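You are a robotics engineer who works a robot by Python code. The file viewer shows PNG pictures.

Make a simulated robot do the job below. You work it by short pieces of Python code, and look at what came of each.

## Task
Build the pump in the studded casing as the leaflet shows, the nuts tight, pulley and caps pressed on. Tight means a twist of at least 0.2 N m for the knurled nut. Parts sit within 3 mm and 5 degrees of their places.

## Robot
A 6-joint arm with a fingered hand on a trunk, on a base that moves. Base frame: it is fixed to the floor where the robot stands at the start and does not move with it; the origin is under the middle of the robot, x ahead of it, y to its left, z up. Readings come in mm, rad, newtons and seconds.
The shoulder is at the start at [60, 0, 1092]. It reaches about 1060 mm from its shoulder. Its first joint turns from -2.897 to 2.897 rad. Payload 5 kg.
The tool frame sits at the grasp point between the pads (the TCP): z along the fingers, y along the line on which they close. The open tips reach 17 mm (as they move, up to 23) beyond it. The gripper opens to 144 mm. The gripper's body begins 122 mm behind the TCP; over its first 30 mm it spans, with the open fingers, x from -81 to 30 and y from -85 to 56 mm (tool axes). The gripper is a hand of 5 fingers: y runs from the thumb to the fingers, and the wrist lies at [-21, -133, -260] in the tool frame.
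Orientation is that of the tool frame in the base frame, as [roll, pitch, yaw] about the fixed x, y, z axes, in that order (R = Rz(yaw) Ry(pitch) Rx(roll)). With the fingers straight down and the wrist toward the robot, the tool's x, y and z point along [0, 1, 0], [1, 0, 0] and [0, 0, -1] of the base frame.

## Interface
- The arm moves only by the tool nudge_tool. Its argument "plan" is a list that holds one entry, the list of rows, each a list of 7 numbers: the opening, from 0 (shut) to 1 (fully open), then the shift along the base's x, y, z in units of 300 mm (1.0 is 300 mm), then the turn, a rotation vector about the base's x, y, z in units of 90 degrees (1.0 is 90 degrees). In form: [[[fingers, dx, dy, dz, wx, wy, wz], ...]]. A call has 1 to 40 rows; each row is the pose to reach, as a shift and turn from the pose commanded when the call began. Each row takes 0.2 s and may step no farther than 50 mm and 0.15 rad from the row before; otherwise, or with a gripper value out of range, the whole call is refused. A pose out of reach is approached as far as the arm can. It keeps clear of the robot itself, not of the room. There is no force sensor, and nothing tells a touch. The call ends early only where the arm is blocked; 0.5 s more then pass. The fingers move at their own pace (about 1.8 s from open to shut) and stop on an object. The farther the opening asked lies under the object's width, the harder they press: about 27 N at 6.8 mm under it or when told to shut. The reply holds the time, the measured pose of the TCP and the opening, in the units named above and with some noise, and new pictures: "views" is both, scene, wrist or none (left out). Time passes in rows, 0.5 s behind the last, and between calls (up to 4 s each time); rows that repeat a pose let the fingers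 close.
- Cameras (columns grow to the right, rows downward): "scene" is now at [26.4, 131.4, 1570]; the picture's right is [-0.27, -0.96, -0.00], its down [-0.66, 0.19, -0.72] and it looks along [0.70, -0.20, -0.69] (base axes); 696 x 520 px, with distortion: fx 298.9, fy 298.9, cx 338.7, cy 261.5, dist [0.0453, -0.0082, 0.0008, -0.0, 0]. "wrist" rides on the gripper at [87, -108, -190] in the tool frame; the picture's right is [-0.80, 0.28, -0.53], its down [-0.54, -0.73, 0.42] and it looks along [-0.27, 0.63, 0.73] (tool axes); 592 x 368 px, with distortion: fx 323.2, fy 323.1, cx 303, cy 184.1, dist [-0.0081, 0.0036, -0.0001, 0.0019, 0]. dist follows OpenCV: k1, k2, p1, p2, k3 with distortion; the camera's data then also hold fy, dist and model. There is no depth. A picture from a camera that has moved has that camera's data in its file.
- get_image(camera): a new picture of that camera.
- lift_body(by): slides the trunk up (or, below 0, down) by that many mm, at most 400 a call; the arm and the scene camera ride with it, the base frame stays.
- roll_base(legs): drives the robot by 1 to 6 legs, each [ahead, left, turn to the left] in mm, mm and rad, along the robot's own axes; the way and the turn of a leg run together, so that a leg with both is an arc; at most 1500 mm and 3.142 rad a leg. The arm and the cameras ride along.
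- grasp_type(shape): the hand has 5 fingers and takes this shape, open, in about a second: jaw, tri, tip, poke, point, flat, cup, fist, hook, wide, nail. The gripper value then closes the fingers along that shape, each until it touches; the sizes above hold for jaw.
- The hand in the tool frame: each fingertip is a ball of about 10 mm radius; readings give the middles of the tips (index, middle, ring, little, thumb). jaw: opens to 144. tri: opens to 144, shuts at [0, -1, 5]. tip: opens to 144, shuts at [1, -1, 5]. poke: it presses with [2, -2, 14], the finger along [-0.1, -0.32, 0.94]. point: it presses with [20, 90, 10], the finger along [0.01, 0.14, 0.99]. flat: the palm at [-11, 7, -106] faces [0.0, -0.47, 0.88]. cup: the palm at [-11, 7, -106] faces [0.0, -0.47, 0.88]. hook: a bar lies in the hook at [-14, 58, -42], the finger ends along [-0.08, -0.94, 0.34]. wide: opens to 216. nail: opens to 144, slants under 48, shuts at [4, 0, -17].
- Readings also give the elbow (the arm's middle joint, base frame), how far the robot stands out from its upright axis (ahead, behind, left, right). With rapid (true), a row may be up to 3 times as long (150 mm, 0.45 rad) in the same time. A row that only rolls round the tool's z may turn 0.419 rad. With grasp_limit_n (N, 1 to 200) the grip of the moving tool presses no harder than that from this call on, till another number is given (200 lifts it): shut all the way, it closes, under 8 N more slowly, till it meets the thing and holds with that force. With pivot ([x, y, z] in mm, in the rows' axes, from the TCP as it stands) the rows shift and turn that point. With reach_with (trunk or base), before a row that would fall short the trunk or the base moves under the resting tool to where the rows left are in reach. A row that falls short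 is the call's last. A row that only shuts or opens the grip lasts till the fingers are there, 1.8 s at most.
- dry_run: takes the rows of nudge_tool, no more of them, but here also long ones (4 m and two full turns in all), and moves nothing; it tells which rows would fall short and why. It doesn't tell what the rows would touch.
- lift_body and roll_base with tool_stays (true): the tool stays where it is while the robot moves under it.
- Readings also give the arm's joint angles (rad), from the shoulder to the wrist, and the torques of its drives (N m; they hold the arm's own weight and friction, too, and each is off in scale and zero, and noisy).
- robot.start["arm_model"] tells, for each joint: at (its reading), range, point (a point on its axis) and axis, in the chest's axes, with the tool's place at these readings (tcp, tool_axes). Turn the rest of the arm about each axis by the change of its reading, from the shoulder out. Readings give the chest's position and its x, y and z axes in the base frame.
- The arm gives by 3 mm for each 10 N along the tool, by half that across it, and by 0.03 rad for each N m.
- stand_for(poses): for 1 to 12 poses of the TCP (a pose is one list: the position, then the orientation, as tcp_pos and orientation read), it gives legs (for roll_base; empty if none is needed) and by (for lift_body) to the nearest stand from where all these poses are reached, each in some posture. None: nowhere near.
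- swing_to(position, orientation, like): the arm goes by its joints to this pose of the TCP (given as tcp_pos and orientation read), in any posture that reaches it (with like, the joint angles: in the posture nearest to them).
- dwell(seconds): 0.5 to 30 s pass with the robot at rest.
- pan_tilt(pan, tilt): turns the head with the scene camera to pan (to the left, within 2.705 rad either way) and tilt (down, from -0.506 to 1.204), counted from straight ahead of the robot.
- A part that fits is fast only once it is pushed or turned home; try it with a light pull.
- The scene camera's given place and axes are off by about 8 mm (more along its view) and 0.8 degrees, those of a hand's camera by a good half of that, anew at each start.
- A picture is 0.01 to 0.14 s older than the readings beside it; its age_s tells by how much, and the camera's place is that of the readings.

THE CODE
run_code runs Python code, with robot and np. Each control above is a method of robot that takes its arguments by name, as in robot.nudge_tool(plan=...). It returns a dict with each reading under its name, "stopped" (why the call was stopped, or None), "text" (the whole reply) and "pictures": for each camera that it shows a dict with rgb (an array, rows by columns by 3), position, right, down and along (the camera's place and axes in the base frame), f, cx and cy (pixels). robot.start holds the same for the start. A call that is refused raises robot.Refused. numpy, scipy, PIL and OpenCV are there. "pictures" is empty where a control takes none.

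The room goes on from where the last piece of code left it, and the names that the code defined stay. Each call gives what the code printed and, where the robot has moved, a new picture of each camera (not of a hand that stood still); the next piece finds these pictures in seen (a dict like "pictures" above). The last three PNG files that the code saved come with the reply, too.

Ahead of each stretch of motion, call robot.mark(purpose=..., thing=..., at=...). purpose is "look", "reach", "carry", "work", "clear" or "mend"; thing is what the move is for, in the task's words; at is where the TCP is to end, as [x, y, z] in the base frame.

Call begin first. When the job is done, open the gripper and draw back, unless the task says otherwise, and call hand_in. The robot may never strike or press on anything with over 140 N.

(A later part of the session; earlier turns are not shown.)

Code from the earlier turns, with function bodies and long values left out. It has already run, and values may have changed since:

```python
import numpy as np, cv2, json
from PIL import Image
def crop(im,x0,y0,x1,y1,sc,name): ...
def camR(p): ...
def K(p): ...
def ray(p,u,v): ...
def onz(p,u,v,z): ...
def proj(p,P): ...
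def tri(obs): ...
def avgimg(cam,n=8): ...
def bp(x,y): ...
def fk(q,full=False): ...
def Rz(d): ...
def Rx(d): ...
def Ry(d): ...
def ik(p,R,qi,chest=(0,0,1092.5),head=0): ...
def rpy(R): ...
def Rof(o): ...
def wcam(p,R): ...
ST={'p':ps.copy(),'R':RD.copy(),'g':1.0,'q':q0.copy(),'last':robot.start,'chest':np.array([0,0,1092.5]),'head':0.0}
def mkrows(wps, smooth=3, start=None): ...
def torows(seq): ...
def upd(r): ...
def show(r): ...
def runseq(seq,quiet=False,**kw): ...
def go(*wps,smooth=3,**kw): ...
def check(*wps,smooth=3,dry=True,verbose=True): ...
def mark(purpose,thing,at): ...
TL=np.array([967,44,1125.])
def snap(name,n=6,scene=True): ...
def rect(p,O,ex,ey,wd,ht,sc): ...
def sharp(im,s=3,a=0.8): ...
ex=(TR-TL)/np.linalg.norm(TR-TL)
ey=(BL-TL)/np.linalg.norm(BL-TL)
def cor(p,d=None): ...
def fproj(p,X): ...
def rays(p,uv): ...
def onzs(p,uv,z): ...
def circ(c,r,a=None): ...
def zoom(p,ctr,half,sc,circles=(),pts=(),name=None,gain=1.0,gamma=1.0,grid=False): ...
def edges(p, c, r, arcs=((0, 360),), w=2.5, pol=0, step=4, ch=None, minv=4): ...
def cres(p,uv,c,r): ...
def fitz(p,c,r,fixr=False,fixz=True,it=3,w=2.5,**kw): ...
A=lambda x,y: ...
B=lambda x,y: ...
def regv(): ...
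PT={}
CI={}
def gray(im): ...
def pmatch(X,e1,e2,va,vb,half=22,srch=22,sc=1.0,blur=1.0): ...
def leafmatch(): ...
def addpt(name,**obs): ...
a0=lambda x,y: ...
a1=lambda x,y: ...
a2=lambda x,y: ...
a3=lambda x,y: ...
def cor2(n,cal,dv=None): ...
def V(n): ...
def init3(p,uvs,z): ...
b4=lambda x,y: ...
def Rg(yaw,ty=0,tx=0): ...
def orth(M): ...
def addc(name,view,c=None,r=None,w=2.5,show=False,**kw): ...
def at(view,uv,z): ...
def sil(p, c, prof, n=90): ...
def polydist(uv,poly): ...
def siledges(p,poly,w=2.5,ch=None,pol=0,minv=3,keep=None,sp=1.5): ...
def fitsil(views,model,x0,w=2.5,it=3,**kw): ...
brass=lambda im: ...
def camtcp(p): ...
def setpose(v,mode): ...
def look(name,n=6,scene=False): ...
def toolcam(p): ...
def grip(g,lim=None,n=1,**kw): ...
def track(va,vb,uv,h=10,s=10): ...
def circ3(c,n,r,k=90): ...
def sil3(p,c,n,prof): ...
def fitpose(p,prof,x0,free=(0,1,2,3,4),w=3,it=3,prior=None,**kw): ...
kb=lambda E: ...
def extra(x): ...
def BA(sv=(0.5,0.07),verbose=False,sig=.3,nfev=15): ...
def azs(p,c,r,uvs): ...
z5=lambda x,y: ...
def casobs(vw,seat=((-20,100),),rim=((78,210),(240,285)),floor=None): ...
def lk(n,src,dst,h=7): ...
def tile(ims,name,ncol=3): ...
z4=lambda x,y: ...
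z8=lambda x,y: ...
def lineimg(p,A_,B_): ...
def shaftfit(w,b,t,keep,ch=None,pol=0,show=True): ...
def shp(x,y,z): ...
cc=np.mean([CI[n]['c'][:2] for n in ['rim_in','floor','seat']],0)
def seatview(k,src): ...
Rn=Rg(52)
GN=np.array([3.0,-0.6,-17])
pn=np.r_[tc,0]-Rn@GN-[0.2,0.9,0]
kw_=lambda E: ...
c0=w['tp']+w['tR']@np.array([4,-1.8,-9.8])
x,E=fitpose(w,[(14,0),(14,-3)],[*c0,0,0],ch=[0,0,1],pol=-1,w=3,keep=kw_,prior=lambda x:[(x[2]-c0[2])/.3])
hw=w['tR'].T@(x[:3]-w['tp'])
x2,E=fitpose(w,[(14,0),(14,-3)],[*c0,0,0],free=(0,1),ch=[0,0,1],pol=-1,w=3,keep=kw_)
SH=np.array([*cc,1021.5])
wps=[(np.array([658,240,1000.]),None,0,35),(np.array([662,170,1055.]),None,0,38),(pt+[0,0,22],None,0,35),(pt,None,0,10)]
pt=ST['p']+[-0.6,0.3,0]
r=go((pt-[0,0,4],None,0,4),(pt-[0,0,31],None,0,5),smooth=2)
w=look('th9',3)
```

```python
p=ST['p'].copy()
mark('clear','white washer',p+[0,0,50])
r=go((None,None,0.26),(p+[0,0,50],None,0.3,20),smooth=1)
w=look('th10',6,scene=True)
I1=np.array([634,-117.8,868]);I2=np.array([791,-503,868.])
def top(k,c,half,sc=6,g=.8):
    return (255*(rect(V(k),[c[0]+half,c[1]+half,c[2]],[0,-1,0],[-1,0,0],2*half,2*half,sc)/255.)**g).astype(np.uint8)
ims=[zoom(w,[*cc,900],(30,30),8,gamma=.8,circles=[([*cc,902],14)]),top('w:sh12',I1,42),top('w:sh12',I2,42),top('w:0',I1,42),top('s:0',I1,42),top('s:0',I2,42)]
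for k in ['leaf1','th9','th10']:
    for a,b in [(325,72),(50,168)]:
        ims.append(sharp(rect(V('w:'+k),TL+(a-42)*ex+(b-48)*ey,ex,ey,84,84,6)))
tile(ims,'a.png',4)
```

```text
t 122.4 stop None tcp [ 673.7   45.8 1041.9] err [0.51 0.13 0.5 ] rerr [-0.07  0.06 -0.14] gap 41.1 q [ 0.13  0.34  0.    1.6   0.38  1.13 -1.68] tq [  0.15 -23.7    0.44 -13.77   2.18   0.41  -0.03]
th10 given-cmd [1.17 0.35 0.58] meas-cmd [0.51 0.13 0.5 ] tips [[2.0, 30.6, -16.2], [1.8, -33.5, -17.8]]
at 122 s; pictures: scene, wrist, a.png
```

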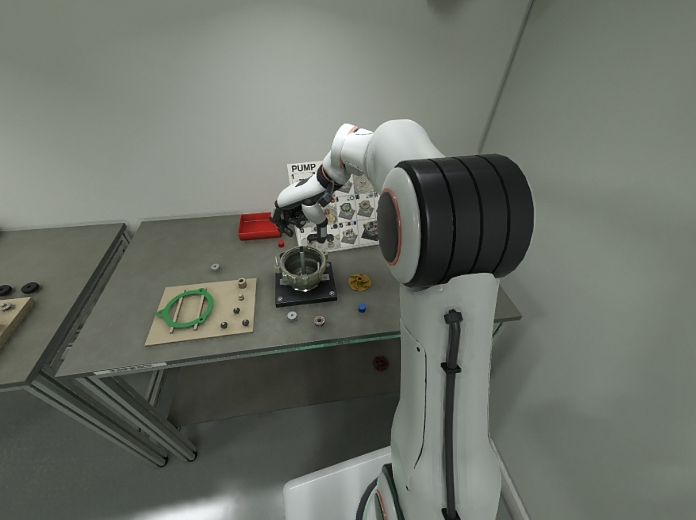

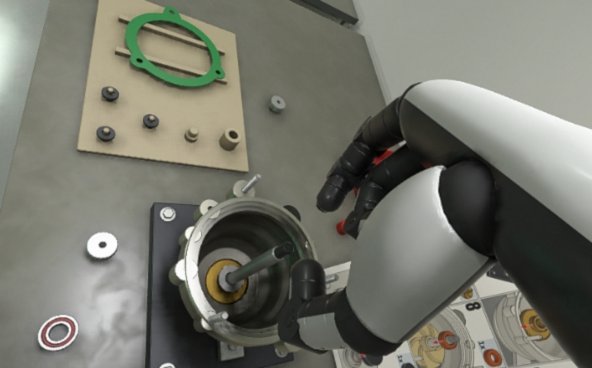

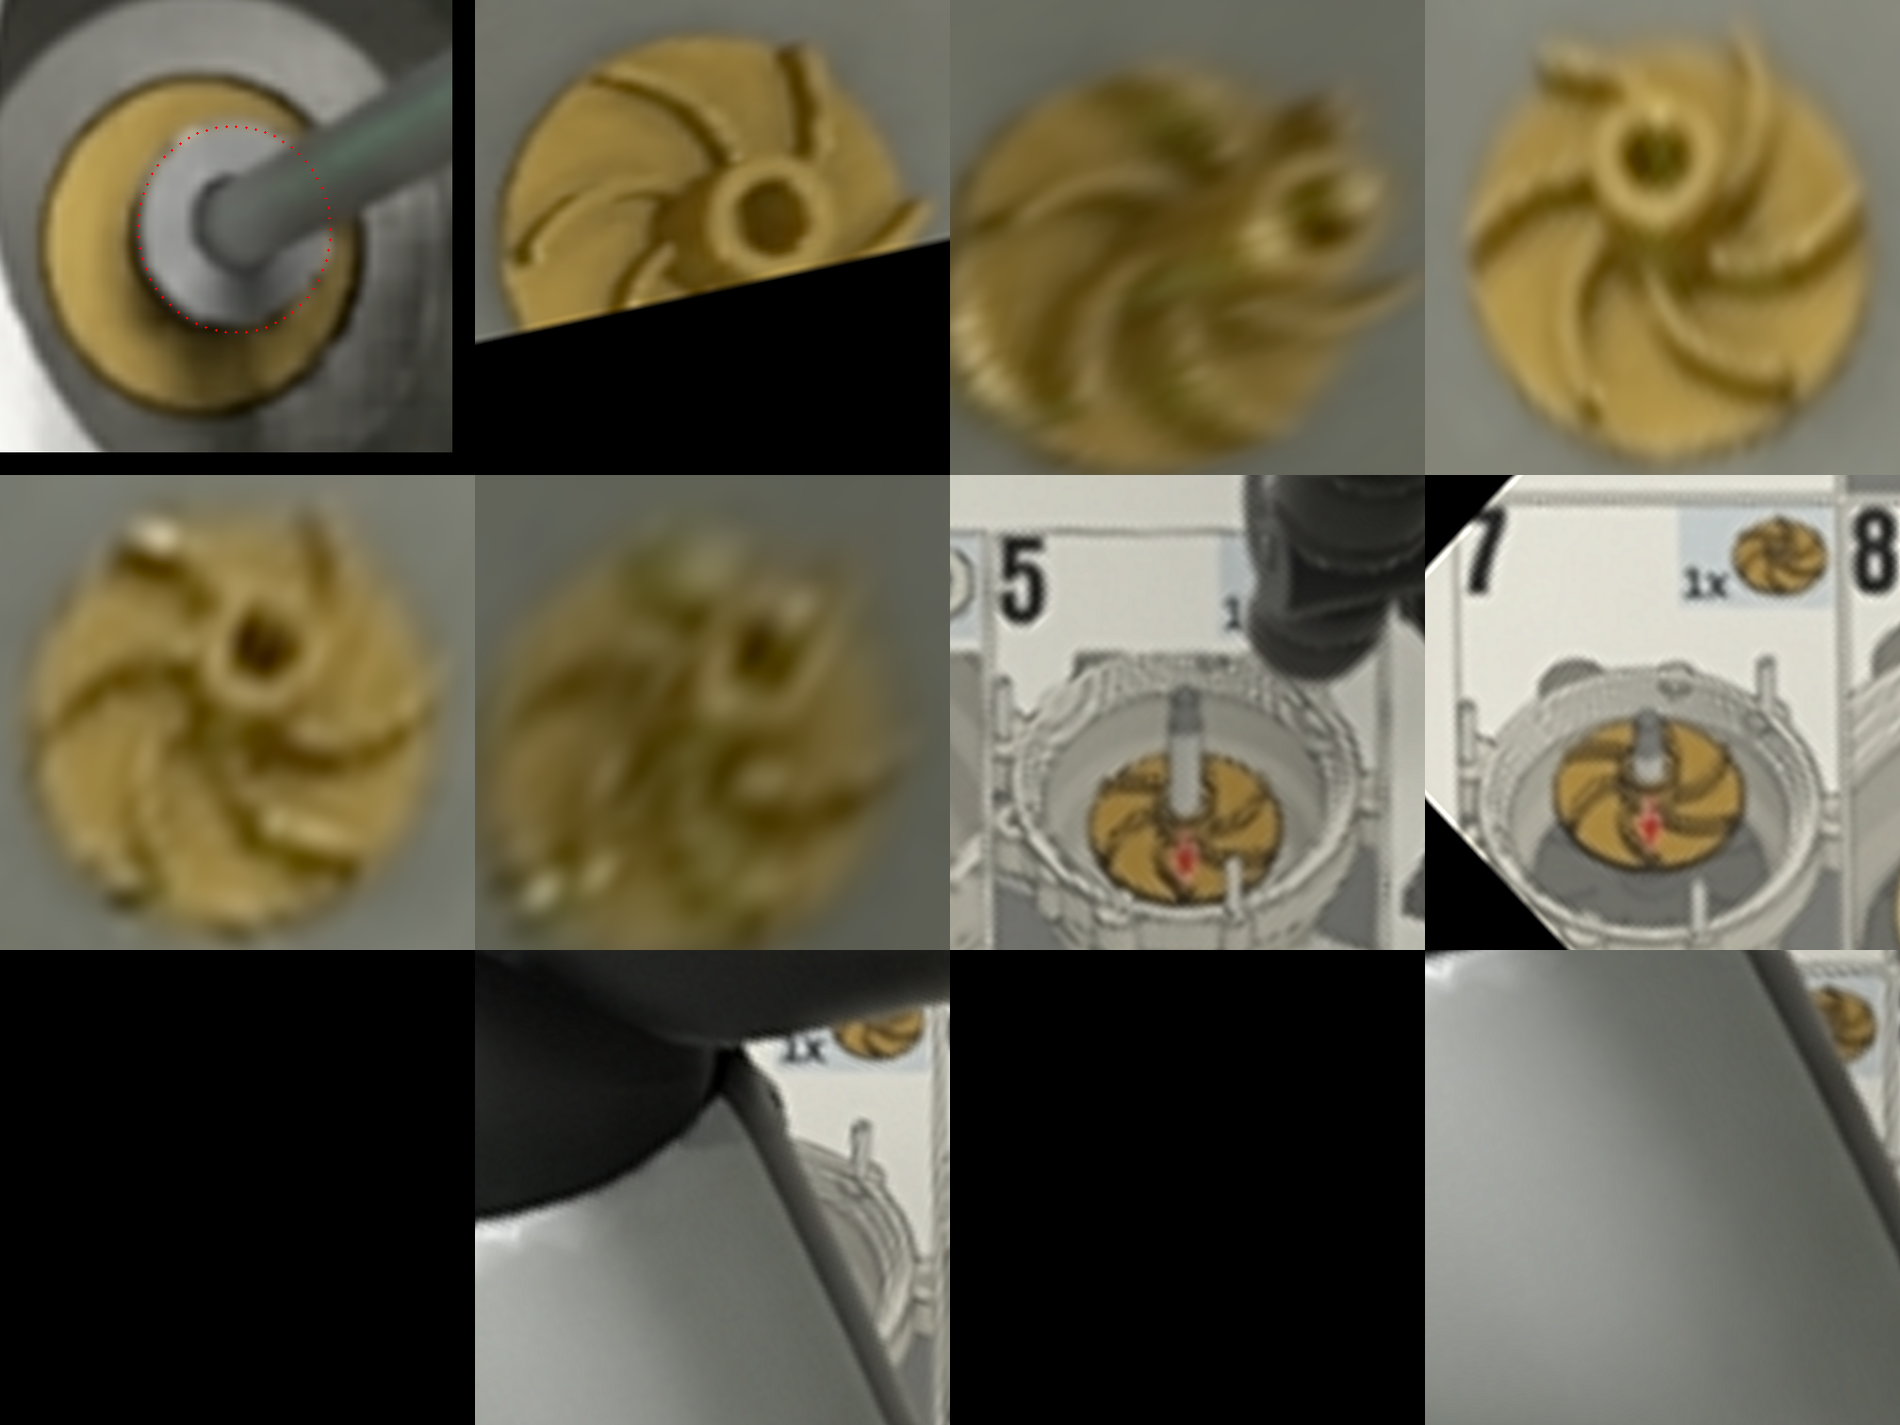

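```python
Ri=Rg(20);ph=np.array([634,-117.8,0])-Ri@GN;ph[2]=915
wps=[(np.array([650,-60,1035.]),Rg(35),0.26,35),(ph+[0,0,40],Ri,0.24,38),(ph,Ri,0.24,22)]
Q=check(*wps,dry=False)
mark('reach','impeller',ph)
r=go(*wps)
w=look('i1',6)
tile([zoom(w,[634,-117.8,870],(55,55),8,gamma=.8,grid=True),zoom(V('w:sh4'),[634,-117.8,870],(36,36),12,gamma=.8,grid=True)],'a.png')
```

```text
rows 11 maxerr 0.0 qend [ 0.39  0.34  0.    1.94  0.75  0.63 -1.62] min|q6| 0.63 maxdq [0.04 0.03 0.   0.06 0.07 0.1  0.04]
t 125.2 stop None tcp [ 635.4 -119.3  915.2] err [-0.19  1.11  0.2 ] rerr [ 0.03 -0.09 -0.16] gap 35.5 q [ 0.39  0.34  0.    1.94  0.75  0.62 -1.62] tq [  0.12 -23.     0.27 -11.96   1.42  -0.01   0.03]
i1 given-cmd [ 0.47  0.03 -0.75] meas-cmd [-0.19  1.11  0.2 ] tips [[2.3, 27.6, -15.9], [2.0, -28.8, -18.3]]
at 125 s; pictures: scene, wrist, a.png
```

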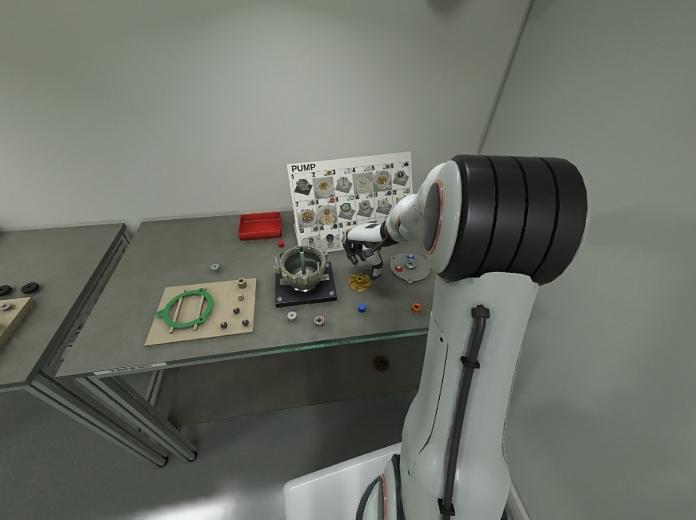

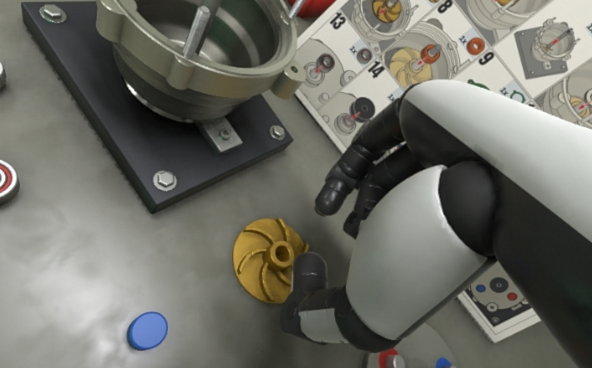

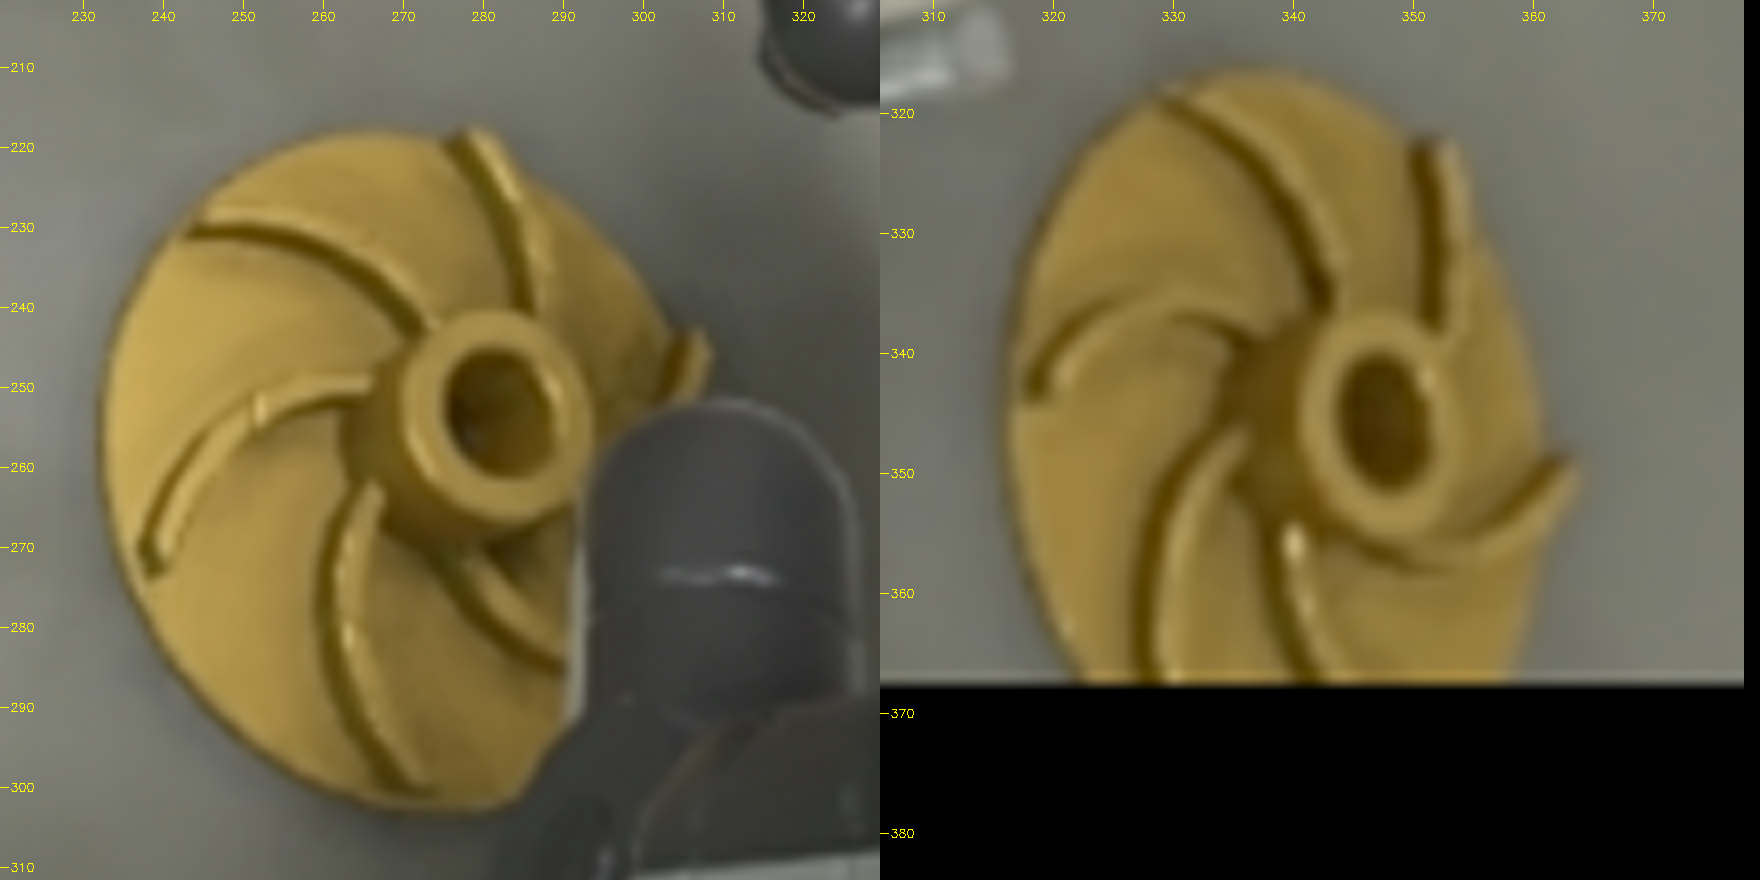

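```python
vw='w:i1'
tile([zoom(w,PT[n]['X'],14,10,pts=[PT[n]['X']],grid=True,gamma=1.0) for n in ['studF','boltFL','boltFR','boltBR','ear','blue']],'b.png',6)
addpt('imp1',w_i1=(282.2,253.2))
for k in ['i1','sh4','sh5','sh6']: addc('i1b','w:'+k,[634,-117.8,882],6.4,pol=1,step=8)
BA(verbose=['i1b']);w=V(vw)
x,E=fitsil(['w:i1','w:sh4','w:sh5'],lambda x:(x[:2],[(x[2],x[3]),(x[2],x[3]+1.5)]),[634,-117.8,36,863],ch=[1,0,-1],pol=-1,w=4,keep=lambda E:((E[:,0]<288)|(E[:,0]>312)&(E[:,1]>305)&(E[:,1]<364)))
for a,b in [((278.8,218.5),(352.9,322.5)),((307,244),(362.7,349.3)),((274,242.5),(344,335.5)),((266.5,263),(335.3,347))]: print(tri([(w,*a),(V('w:sh4'),*b)]))
ic=CI['i1b']['c']
tile([zoom(w,ic-[0,0,10],(45,48),9,gamma=.8,circles=[(ic,10.5),(ic-[0,0,11],10.5),(ic-[0,0,17],10.5),([*ic[:2],864.5],36)]),top('w:i1',[*ic[:2],870.5],40,10)],'a.png')
```

```text
i1b w:i1 [ 634.18 -117.5   882.  ] 6.72 45 0.13
i1b w:sh4 [ 634.44 -117.41  882.  ] 6.45 45 0.01
i1b w:sh5 [ 634.68 -117.13  882.  ] 6.48 45 0.11
i1b w:sh6 [ 634.63 -117.08  882.  ] 6.43 32 0.13
cost 297.8 2791 w [-4.35  4.48 -6.42  0.39 -0.16 -0.07] [0.38 0.35 0.51 0.05 0.05 0.05] cam in tool [  90.53 -116.83 -189.73] 
s [ 6.13 -5.19 16.67  0.12 -0.37 -0.19]
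i1b [ 634.64 -117.77  881.28] 6.55 [0.48 0.55 0.82 0.06] [0.22, 0.1, 0.1, 0.12]
fit [ 634.73 -117.86   35.58  864.  ] n [104, 74, 73] med 0.12
(array([648.01, -97.44, 904.29]), [array([10.5, -3.6]), array([-5.2,  5.2])])
(array([ 631.21, -118.28,  913.64]), [array([-5.4,  1.2]), array([ 2.8, -2.1])])
(array([ 641.63, -109.41,  878.86]), [array([ 4.9, -1.6]), array([-2.4,  2.4])])
(array([ 634.35, -119.05,  854.04]), [array([ 1. , -0.3]), array([-0.5,  0.5])])
at 125 s; pictures: b.png, a.png
```

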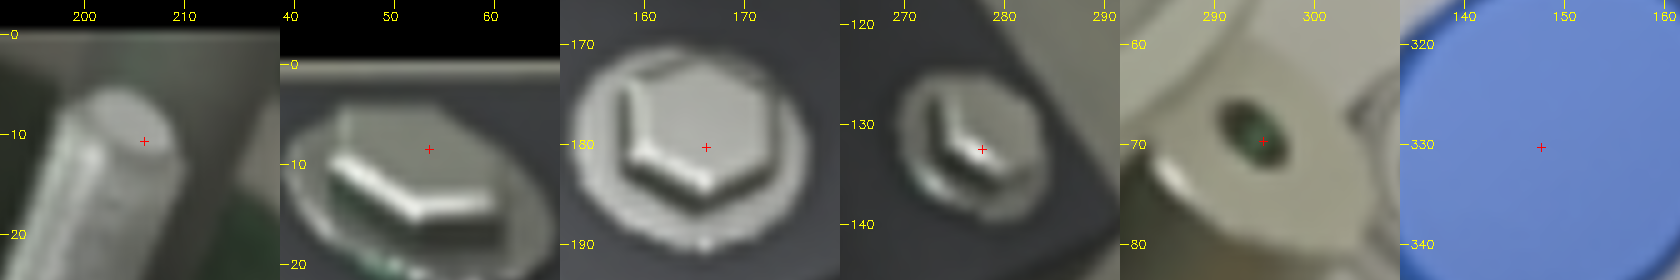

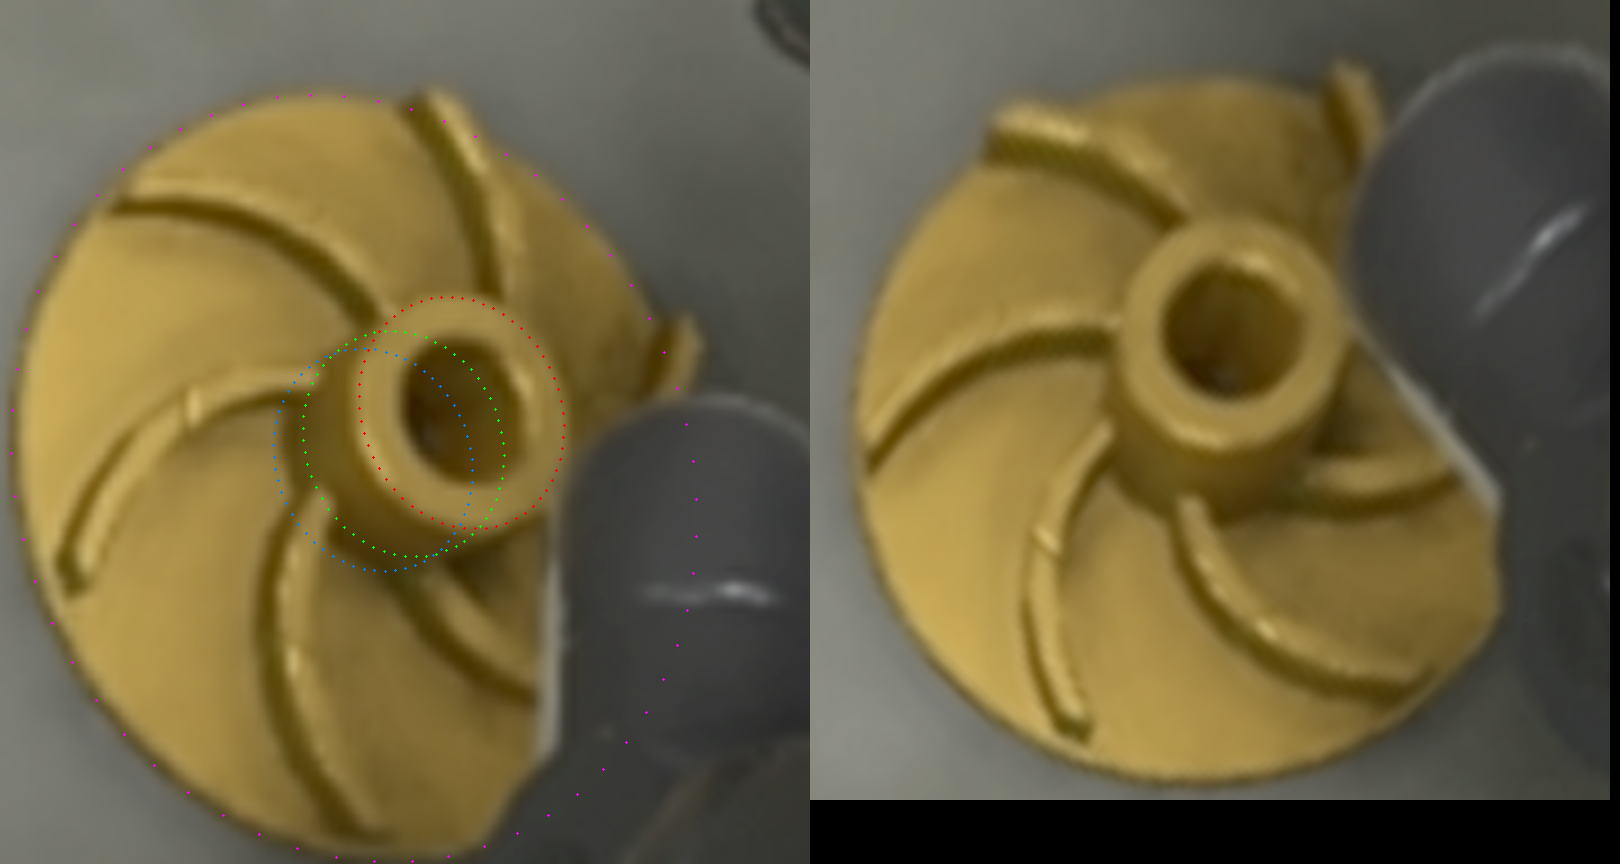

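```python
p=V('w:i1')
Image.fromarray(cv2.resize(p['rgb'],None,fx=2.5,fy=2.5,interpolation=cv2.INTER_CUBIC)).save('a.png')
Image.fromarray(top('w:i1',[634.7,-117.8,870],50,8)).save('b.png')
s=V('s:th10')
Image.fromarray(cv2.resize(s['rgb'],None,fx=2.4,fy=2.4,interpolation=cv2.INTER_CUBIC)).save('c.png')
```

```text
at 125 s; pictures: a.png, b.png, c.png
```

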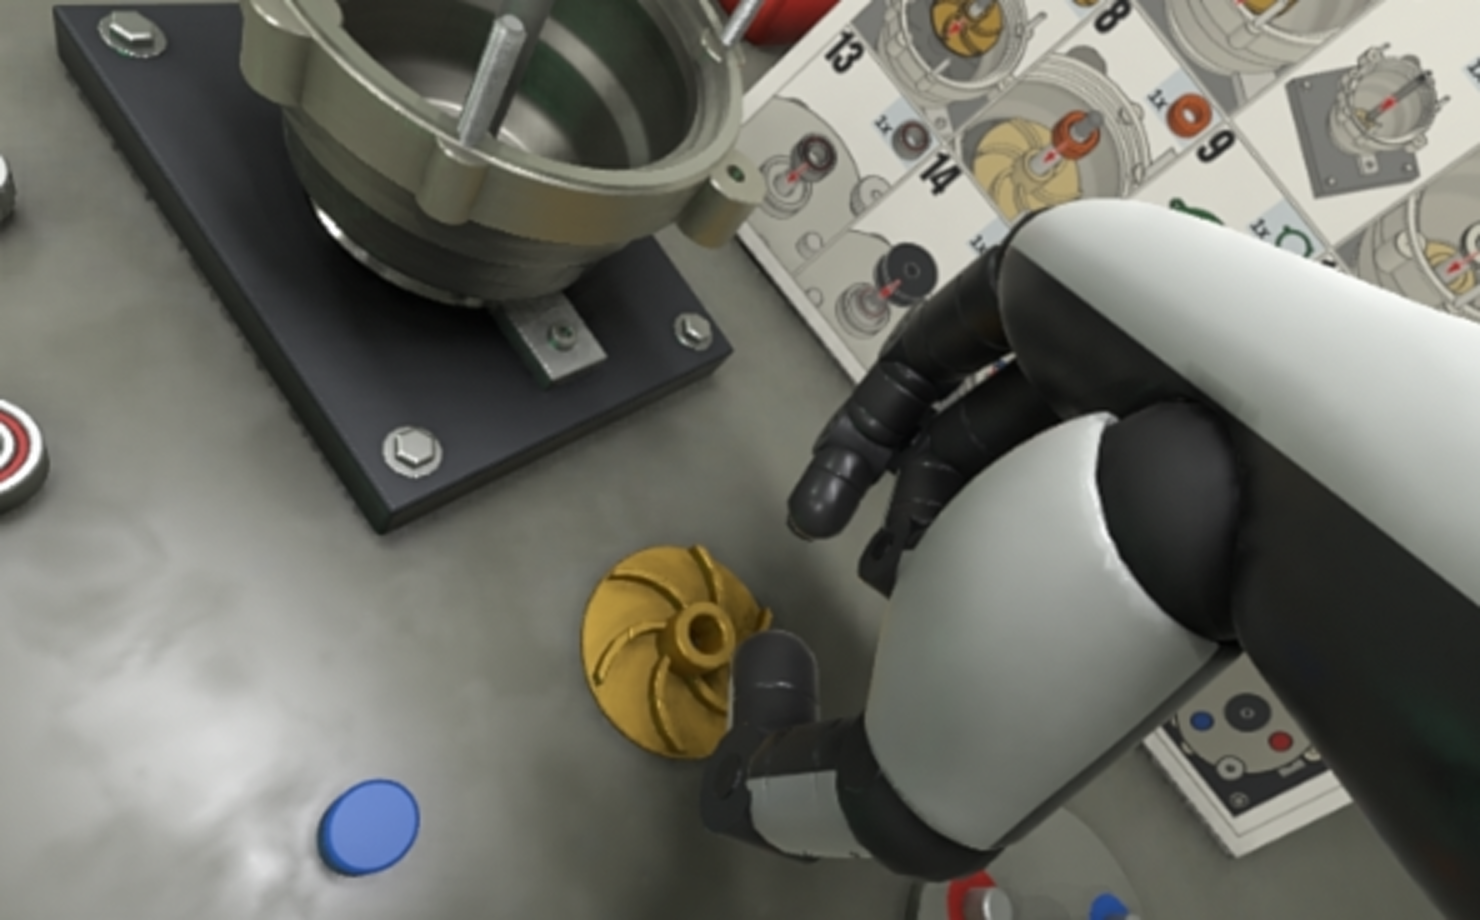

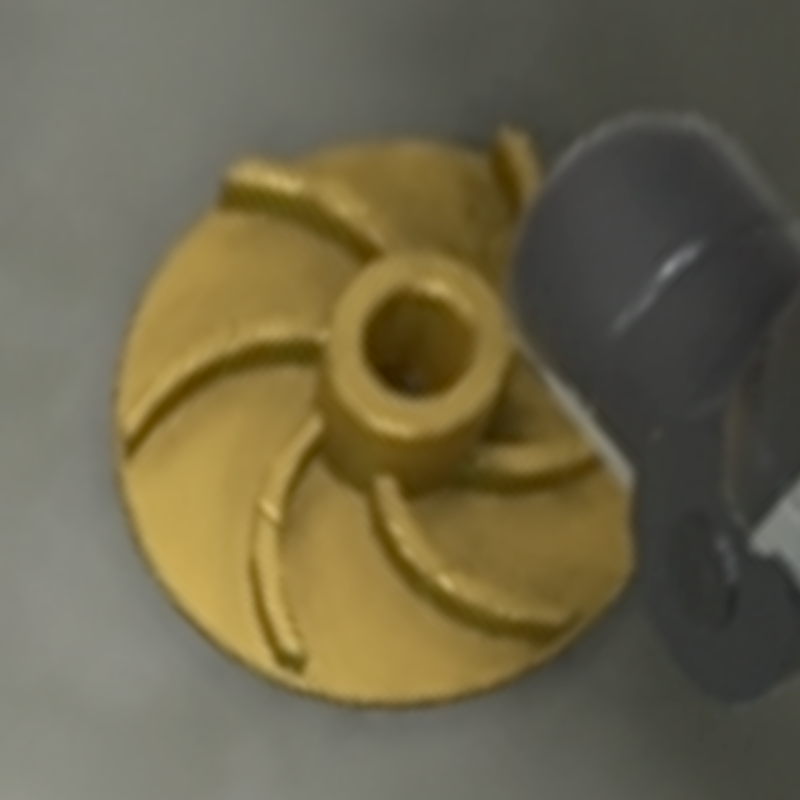

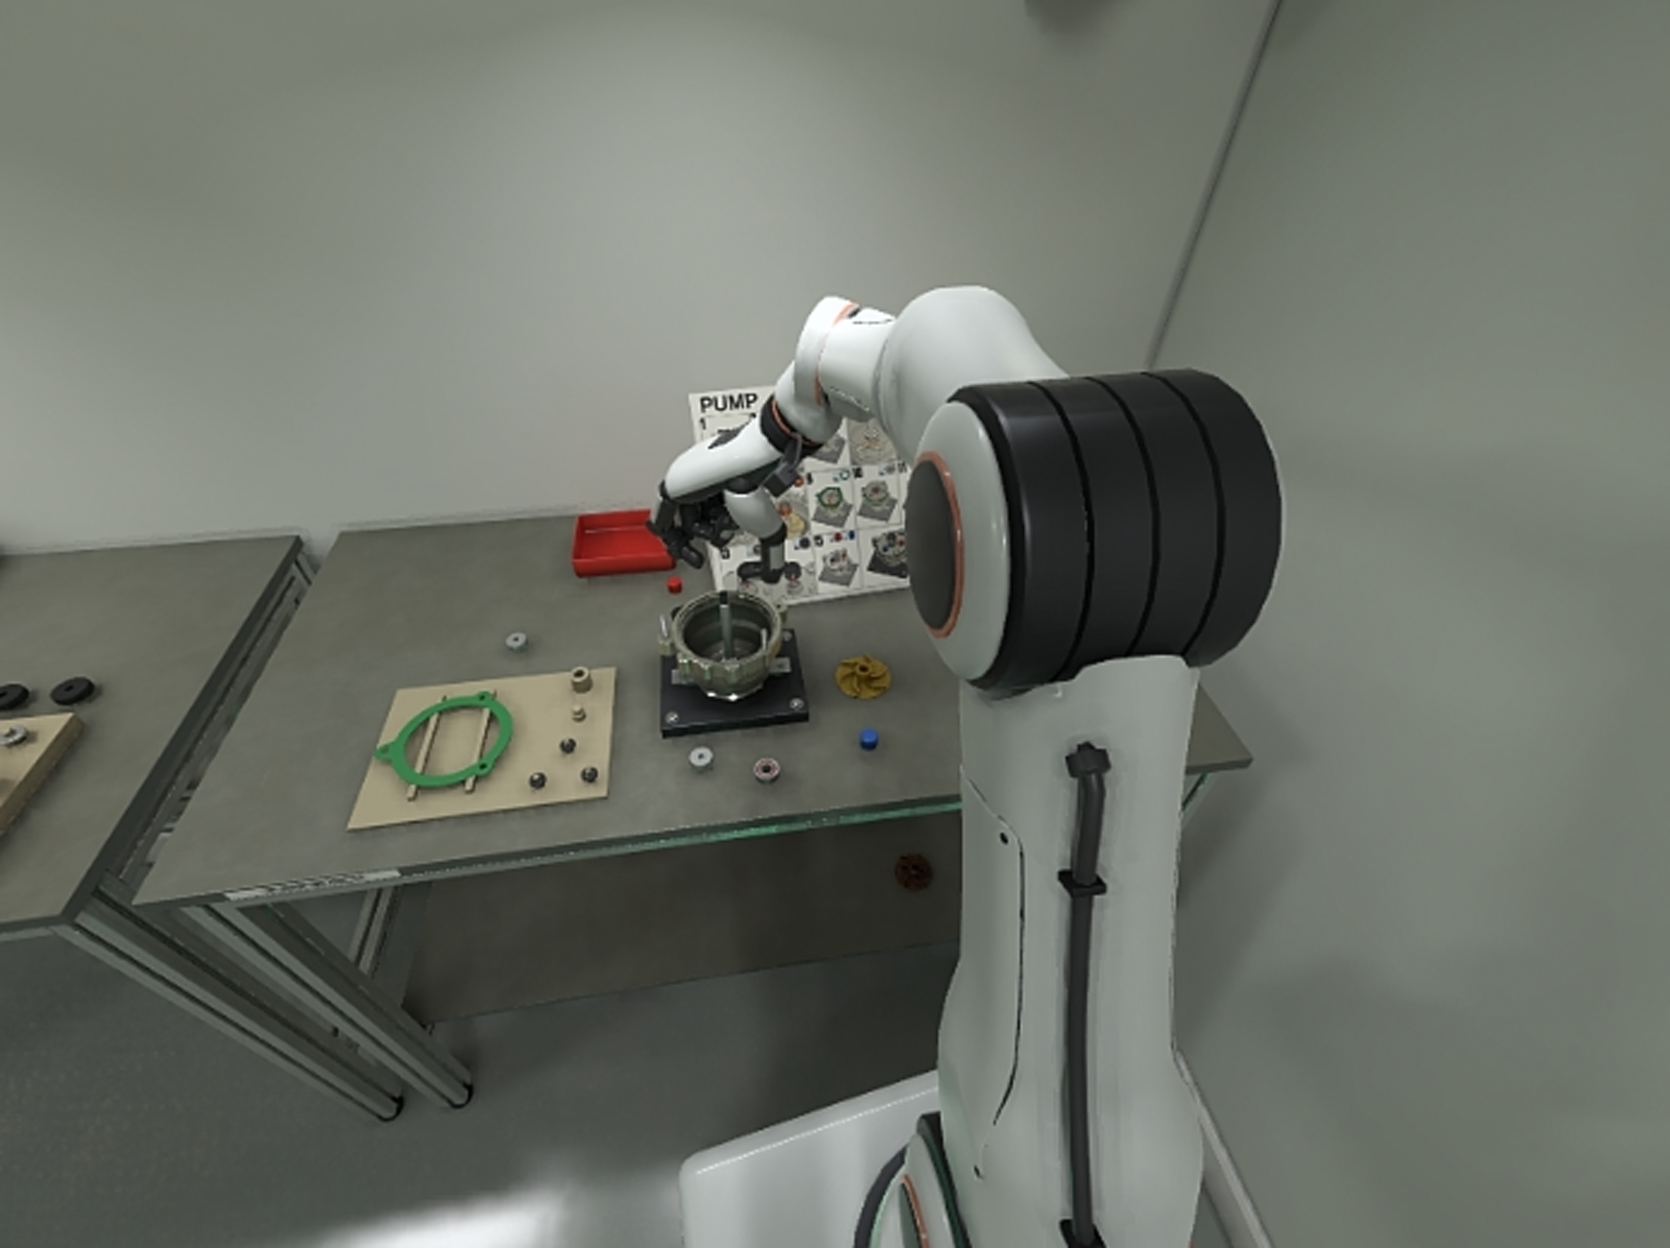

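```python
Ri=Rg(34); i1=np.array([634.7,-117.8])
def tcp_for(xy,R,z,off=GN):
    o=R@np.array(off,float); return np.array([xy[0]-o[0],xy[1]-o[1]-0.6,z])
pg=tcp_for(i1,Ri,861.5); print(pg)
mark('reach','impeller',pg)
r=go((pg+[0,0,24],Ri,0.215,15),(pg+[0,0,6],None,None,9),(pg,None,None,3),smooth=2)
p=look('i2')
Image.fromarray(zoom(p,np.r_[i1,875],70,7,circles=[(np.r_[i1,881.7],10.5),(np.r_[i1,866],35.6)],gamma=.7)).save('a.png')
```

```text
[ 636.88 -120.55  861.5 ]
t 126.9 stop None tcp [ 636.8 -121.8  862.5] err [-0.08 -1.25  1.  ] rerr [ 0.34 -0.09  0.1 ] gap 29.7 q [ 0.42  0.5   0.    1.85  0.78  0.78 -1.98] tq [  0.14 -23.12   0.11 -11.16   1.43   0.85   0.02]
i2 given-cmd [-0.52  0.28  0.32] meas-cmd [-0.08 -1.25  1.  ] tips [[2.5, 25.2, -16.3], [3.6, -28.0, -17.8]]
at 127 s; pictures: scene, wrist, a.png
```

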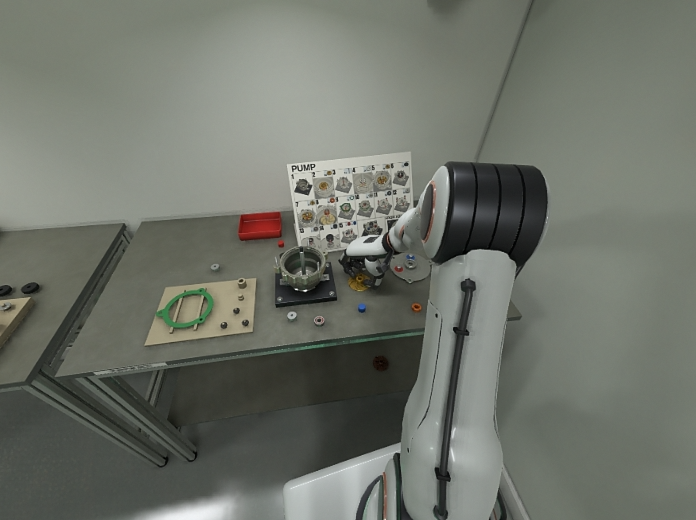

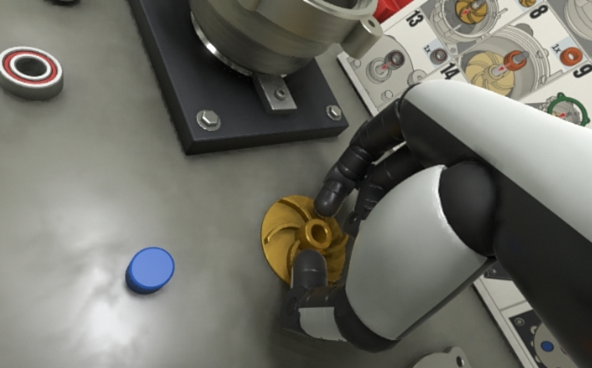

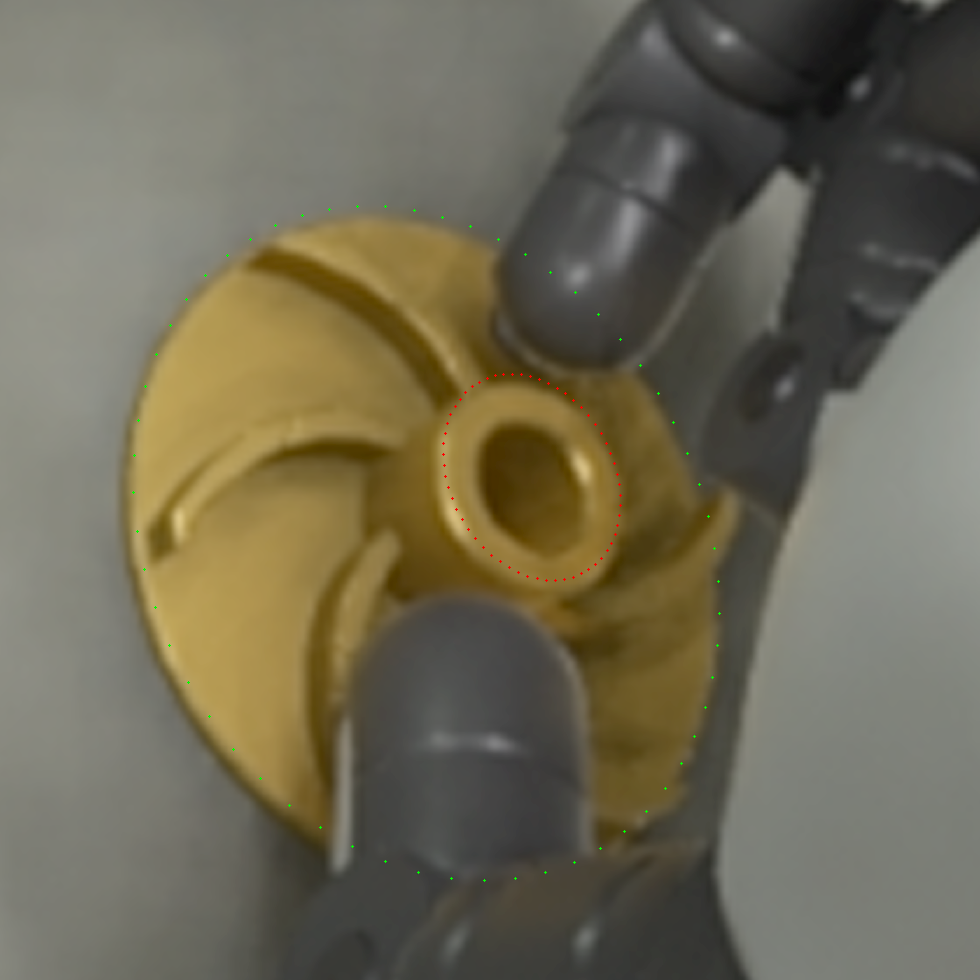

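```python
def intool(p,X): return p['tR'].T@(np.array(X,float)-p['tp'])
print(CI['i1b']['c'],CI['i1b']['r'],list(CI['i1b']['obs']))
c,r_,uv,e=fitz(p,np.r_[i1,881.7],6.3,pol=1,step=8)
print('bore',c,r_,len(uv),e,intool(p,c))
c2,r2,uv,e=fitz(p,np.r_[i1,866],35.6,pol=-1,ch=[1,0,-1],arcs=((60,190),),step=4)
print('plate',c2,r2,len(uv),e,intool(p,c2))
```

```text
[ 634.64 -117.77  881.28] 6.545187023757909 ['w:i1', 'w:sh4', 'w:sh5', 'w:sh6']
bore [ 633.73 -118.5   881.7 ] 6.501838050983408 45 0.12697951984726802 [  3.83  -0.98 -19.64]
plate [ 633.39 -118.9   866.  ] 35.675784448823165 33 0.12013318190333845 [ 3.63 -1.52 -3.94]
at 127 s; pictures: none, as the robot has not moved
```

```python
r=grip(0,15,n=3)
print(r['fingertips'])
p=look('i3')
ims=[zoom(p,np.r_[i1,875],70,6,circles=[(np.r_[633.7,-118.5,881.7],10.5),(np.r_[633.4,-118.9,866],35.6)],gamma=.7)]
tile(ims,'a.png',2)
```

```text
t 128.0 stop None tcp [ 636.6 -120.1  860.5] err [-0.28  0.45 -1.  ] rerr [0.27 0.01 0.05] gap 18.3 q [ 0.42  0.5   0.    1.85  0.78  0.78 -1.98] tq [  0.11 -24.67   0.19 -10.93   1.61   1.18  -0.01]
[[5.0, 16.8, -17.3], [-11.4, -6.4, -74.8], [-35.0, -9.8, -82.9], [-50.8, -9.9, -92.9], [3.3, -19.6, -18.5]]
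i3 given-cmd [ 1.34 -0.94  0.83] meas-cmd [-0.28  0.45 -1.  ] tips [[5.0, 16.8, -17.3], [3.3, -19.6, -18.5]]
at 128 s; pictures: scene, wrist, a.png
```

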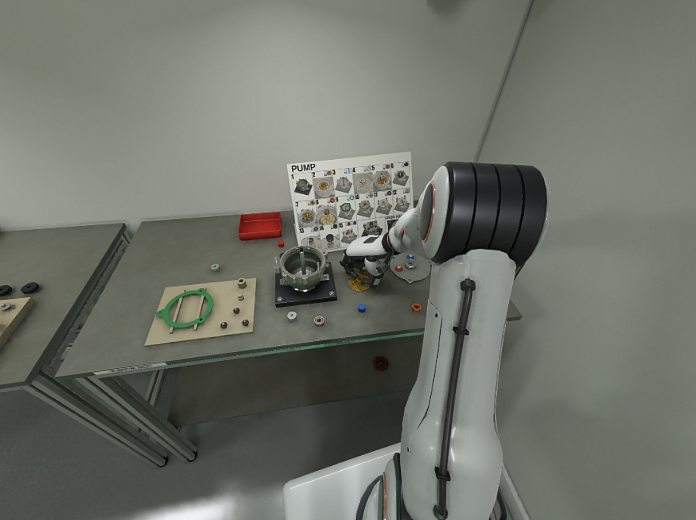

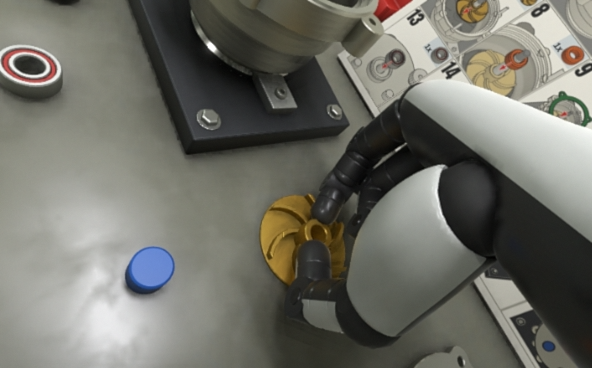

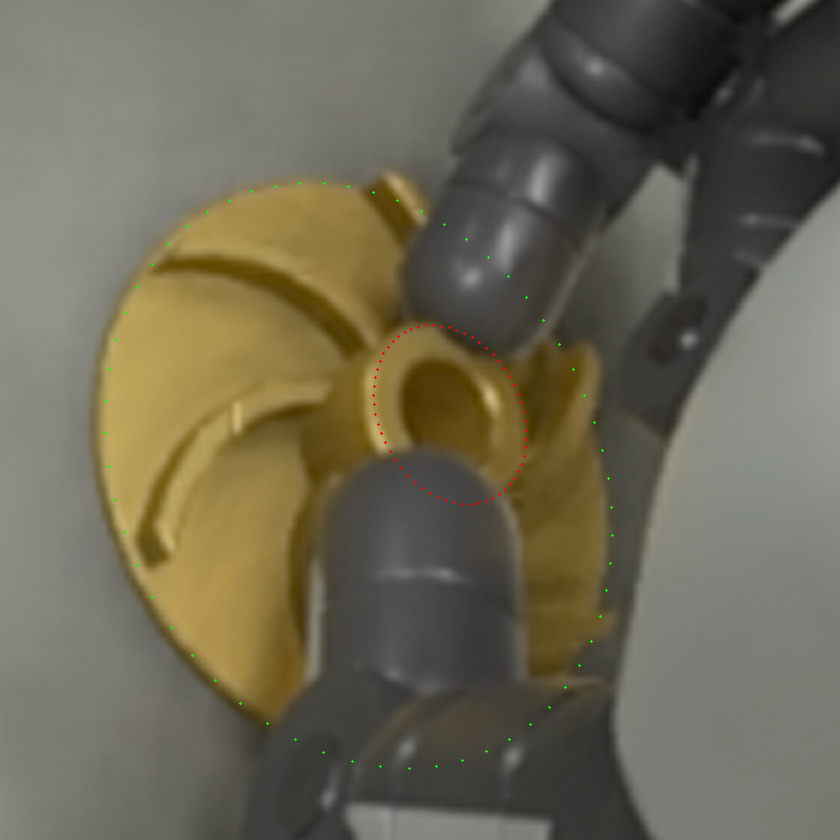

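```python
mark('carry','impeller',[cc[0],cc[1],988])
r=go((ST['p']+[0,0,24],None,None,8),smooth=2)
print(r['fingertips'])
p=look('i4')
X=p['tp']+p['tR']@np.array([4.2,-1,-19.6]);Y=p['tp']+p['tR']@np.array([4.2,-1,-3.9])
ims=[zoom(p,X,70,7,circles=[(X,10.5),(Y,35.6)],gamma=.7)]
tile(ims,'a.png',2)
```

```text
t 129.5 stop None tcp [ 636.8 -120.5  884.9] err [-0.08  0.05 -0.6 ] rerr [0.27 0.01 0.05] gap 1.4 q [ 0.42  0.46  0.    1.84  0.72  0.81 -1.93] tq [  0.29 -23.81   0.26 -12.16   1.55   1.1    0.04]
[[4.6, 11.5, -15.2], [-12.7, -5.8, -69.5], [-36.6, -9.7, -80.4], [-51.9, -12.2, -89.2], [3.6, -13.2, -17.6]]
i4 given-cmd [-0.39 -0.24 -0.  ] meas-cmd [-0.08  0.05 -0.6 ] tips [[4.6, 11.5, -15.2], [3.6, -13.2, -17.6]]
at 129 s; pictures: scene, wrist, a.png
```

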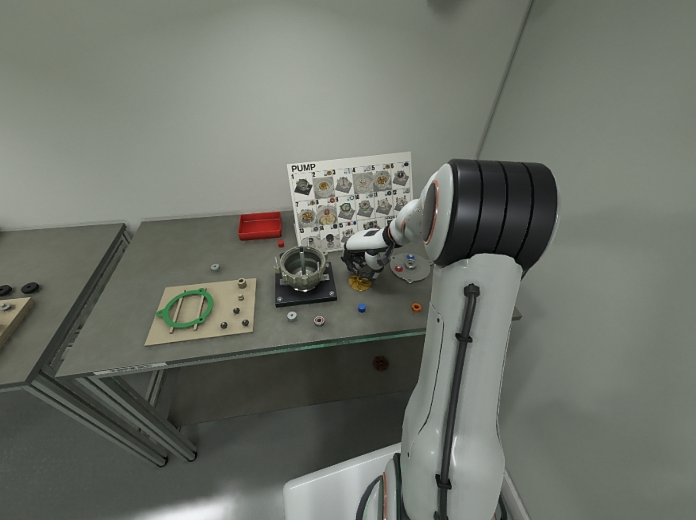

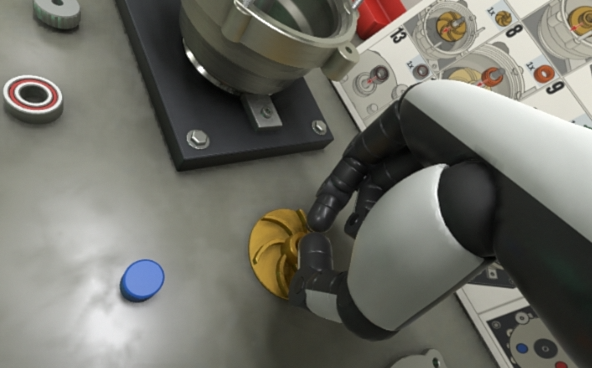

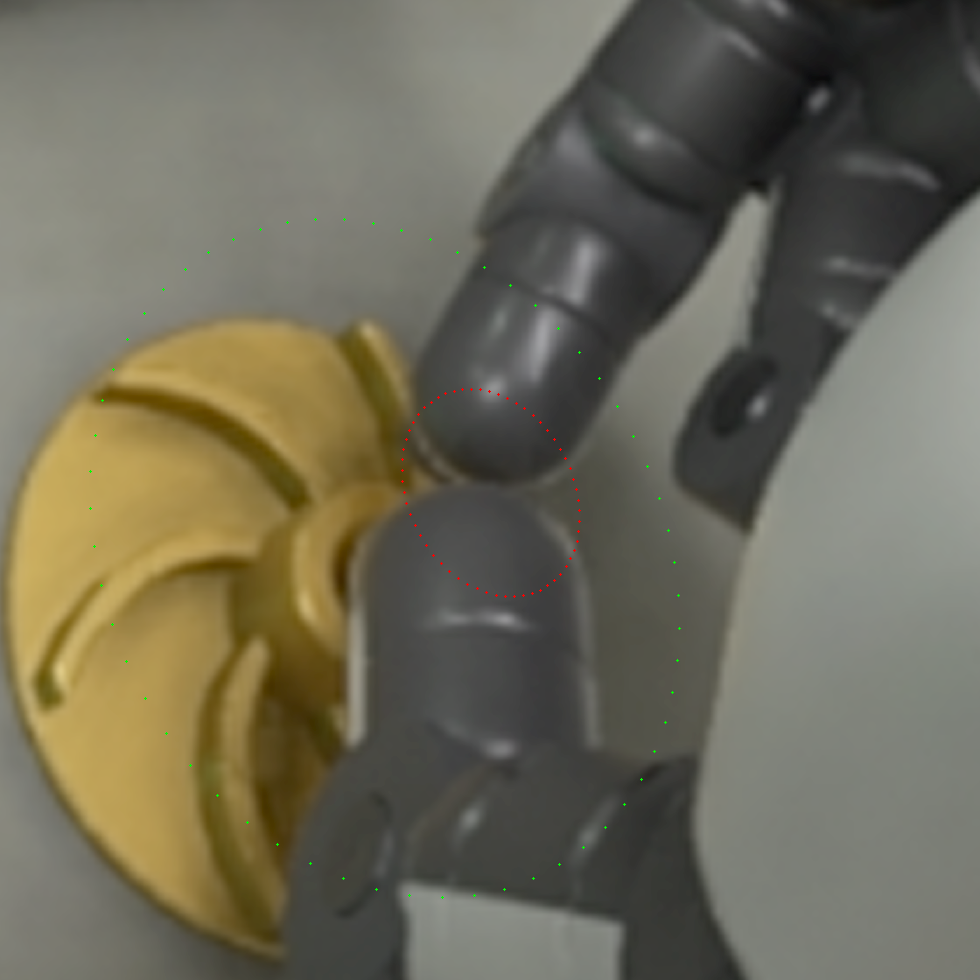

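```python
def ball(p,Xt,r=10):
    X=p['tp']+p['tR']@np.array(Xt,float);n=X-p['position'];return fproj(p,circ3(X,n,r,40))
ims=[]
for k in ['w:i2','w:i3','w:i4']:
    p=V(k);ctr=p['tp']+p['tR']@np.array([4,-1,-17.]);u,v=fproj(p,ctr)
    im=zoom(p,(u,v),45,7,gamma=.6);x0=int(round(u-45));y0=int(round(v-45))
    for t in p['tips'][[0,4]]:
        for a in ball(p,t): cv2.circle(im,(int((a[0]-x0+.5)*7),int((a[1]-y0+.5)*7)),1,(0,255,0),-1)
    ims.append(im)
tile(ims,'a.png',3)
print(CI['i1b']['sd'])
for k,g in [('w:i3',(633.7,-118.5)),('w:i4',(633.7,-118.5))]:
    p=V(k);c2,r2,uv,e=fitz(p,np.r_[g,866],35.6,pol=-1,ch=[1,0,-1],arcs=((60,190),),step=4,w=4);print(k,c2,r2,len(uv),e)
Image.fromarray(top('w:i4',[634,-118,870],50,8)).save('b.png')
```

```text
[0.48 0.55 0.82 0.06]
w:i3 [ 632.45 -118.36  866.  ] 35.610619322608294 33 0.10957269301987876
w:i4 [ 633.69 -120.86  866.  ] 35.687365342050235 33 0.1138028082174176
at 129 s; pictures: a.png, b.png
```

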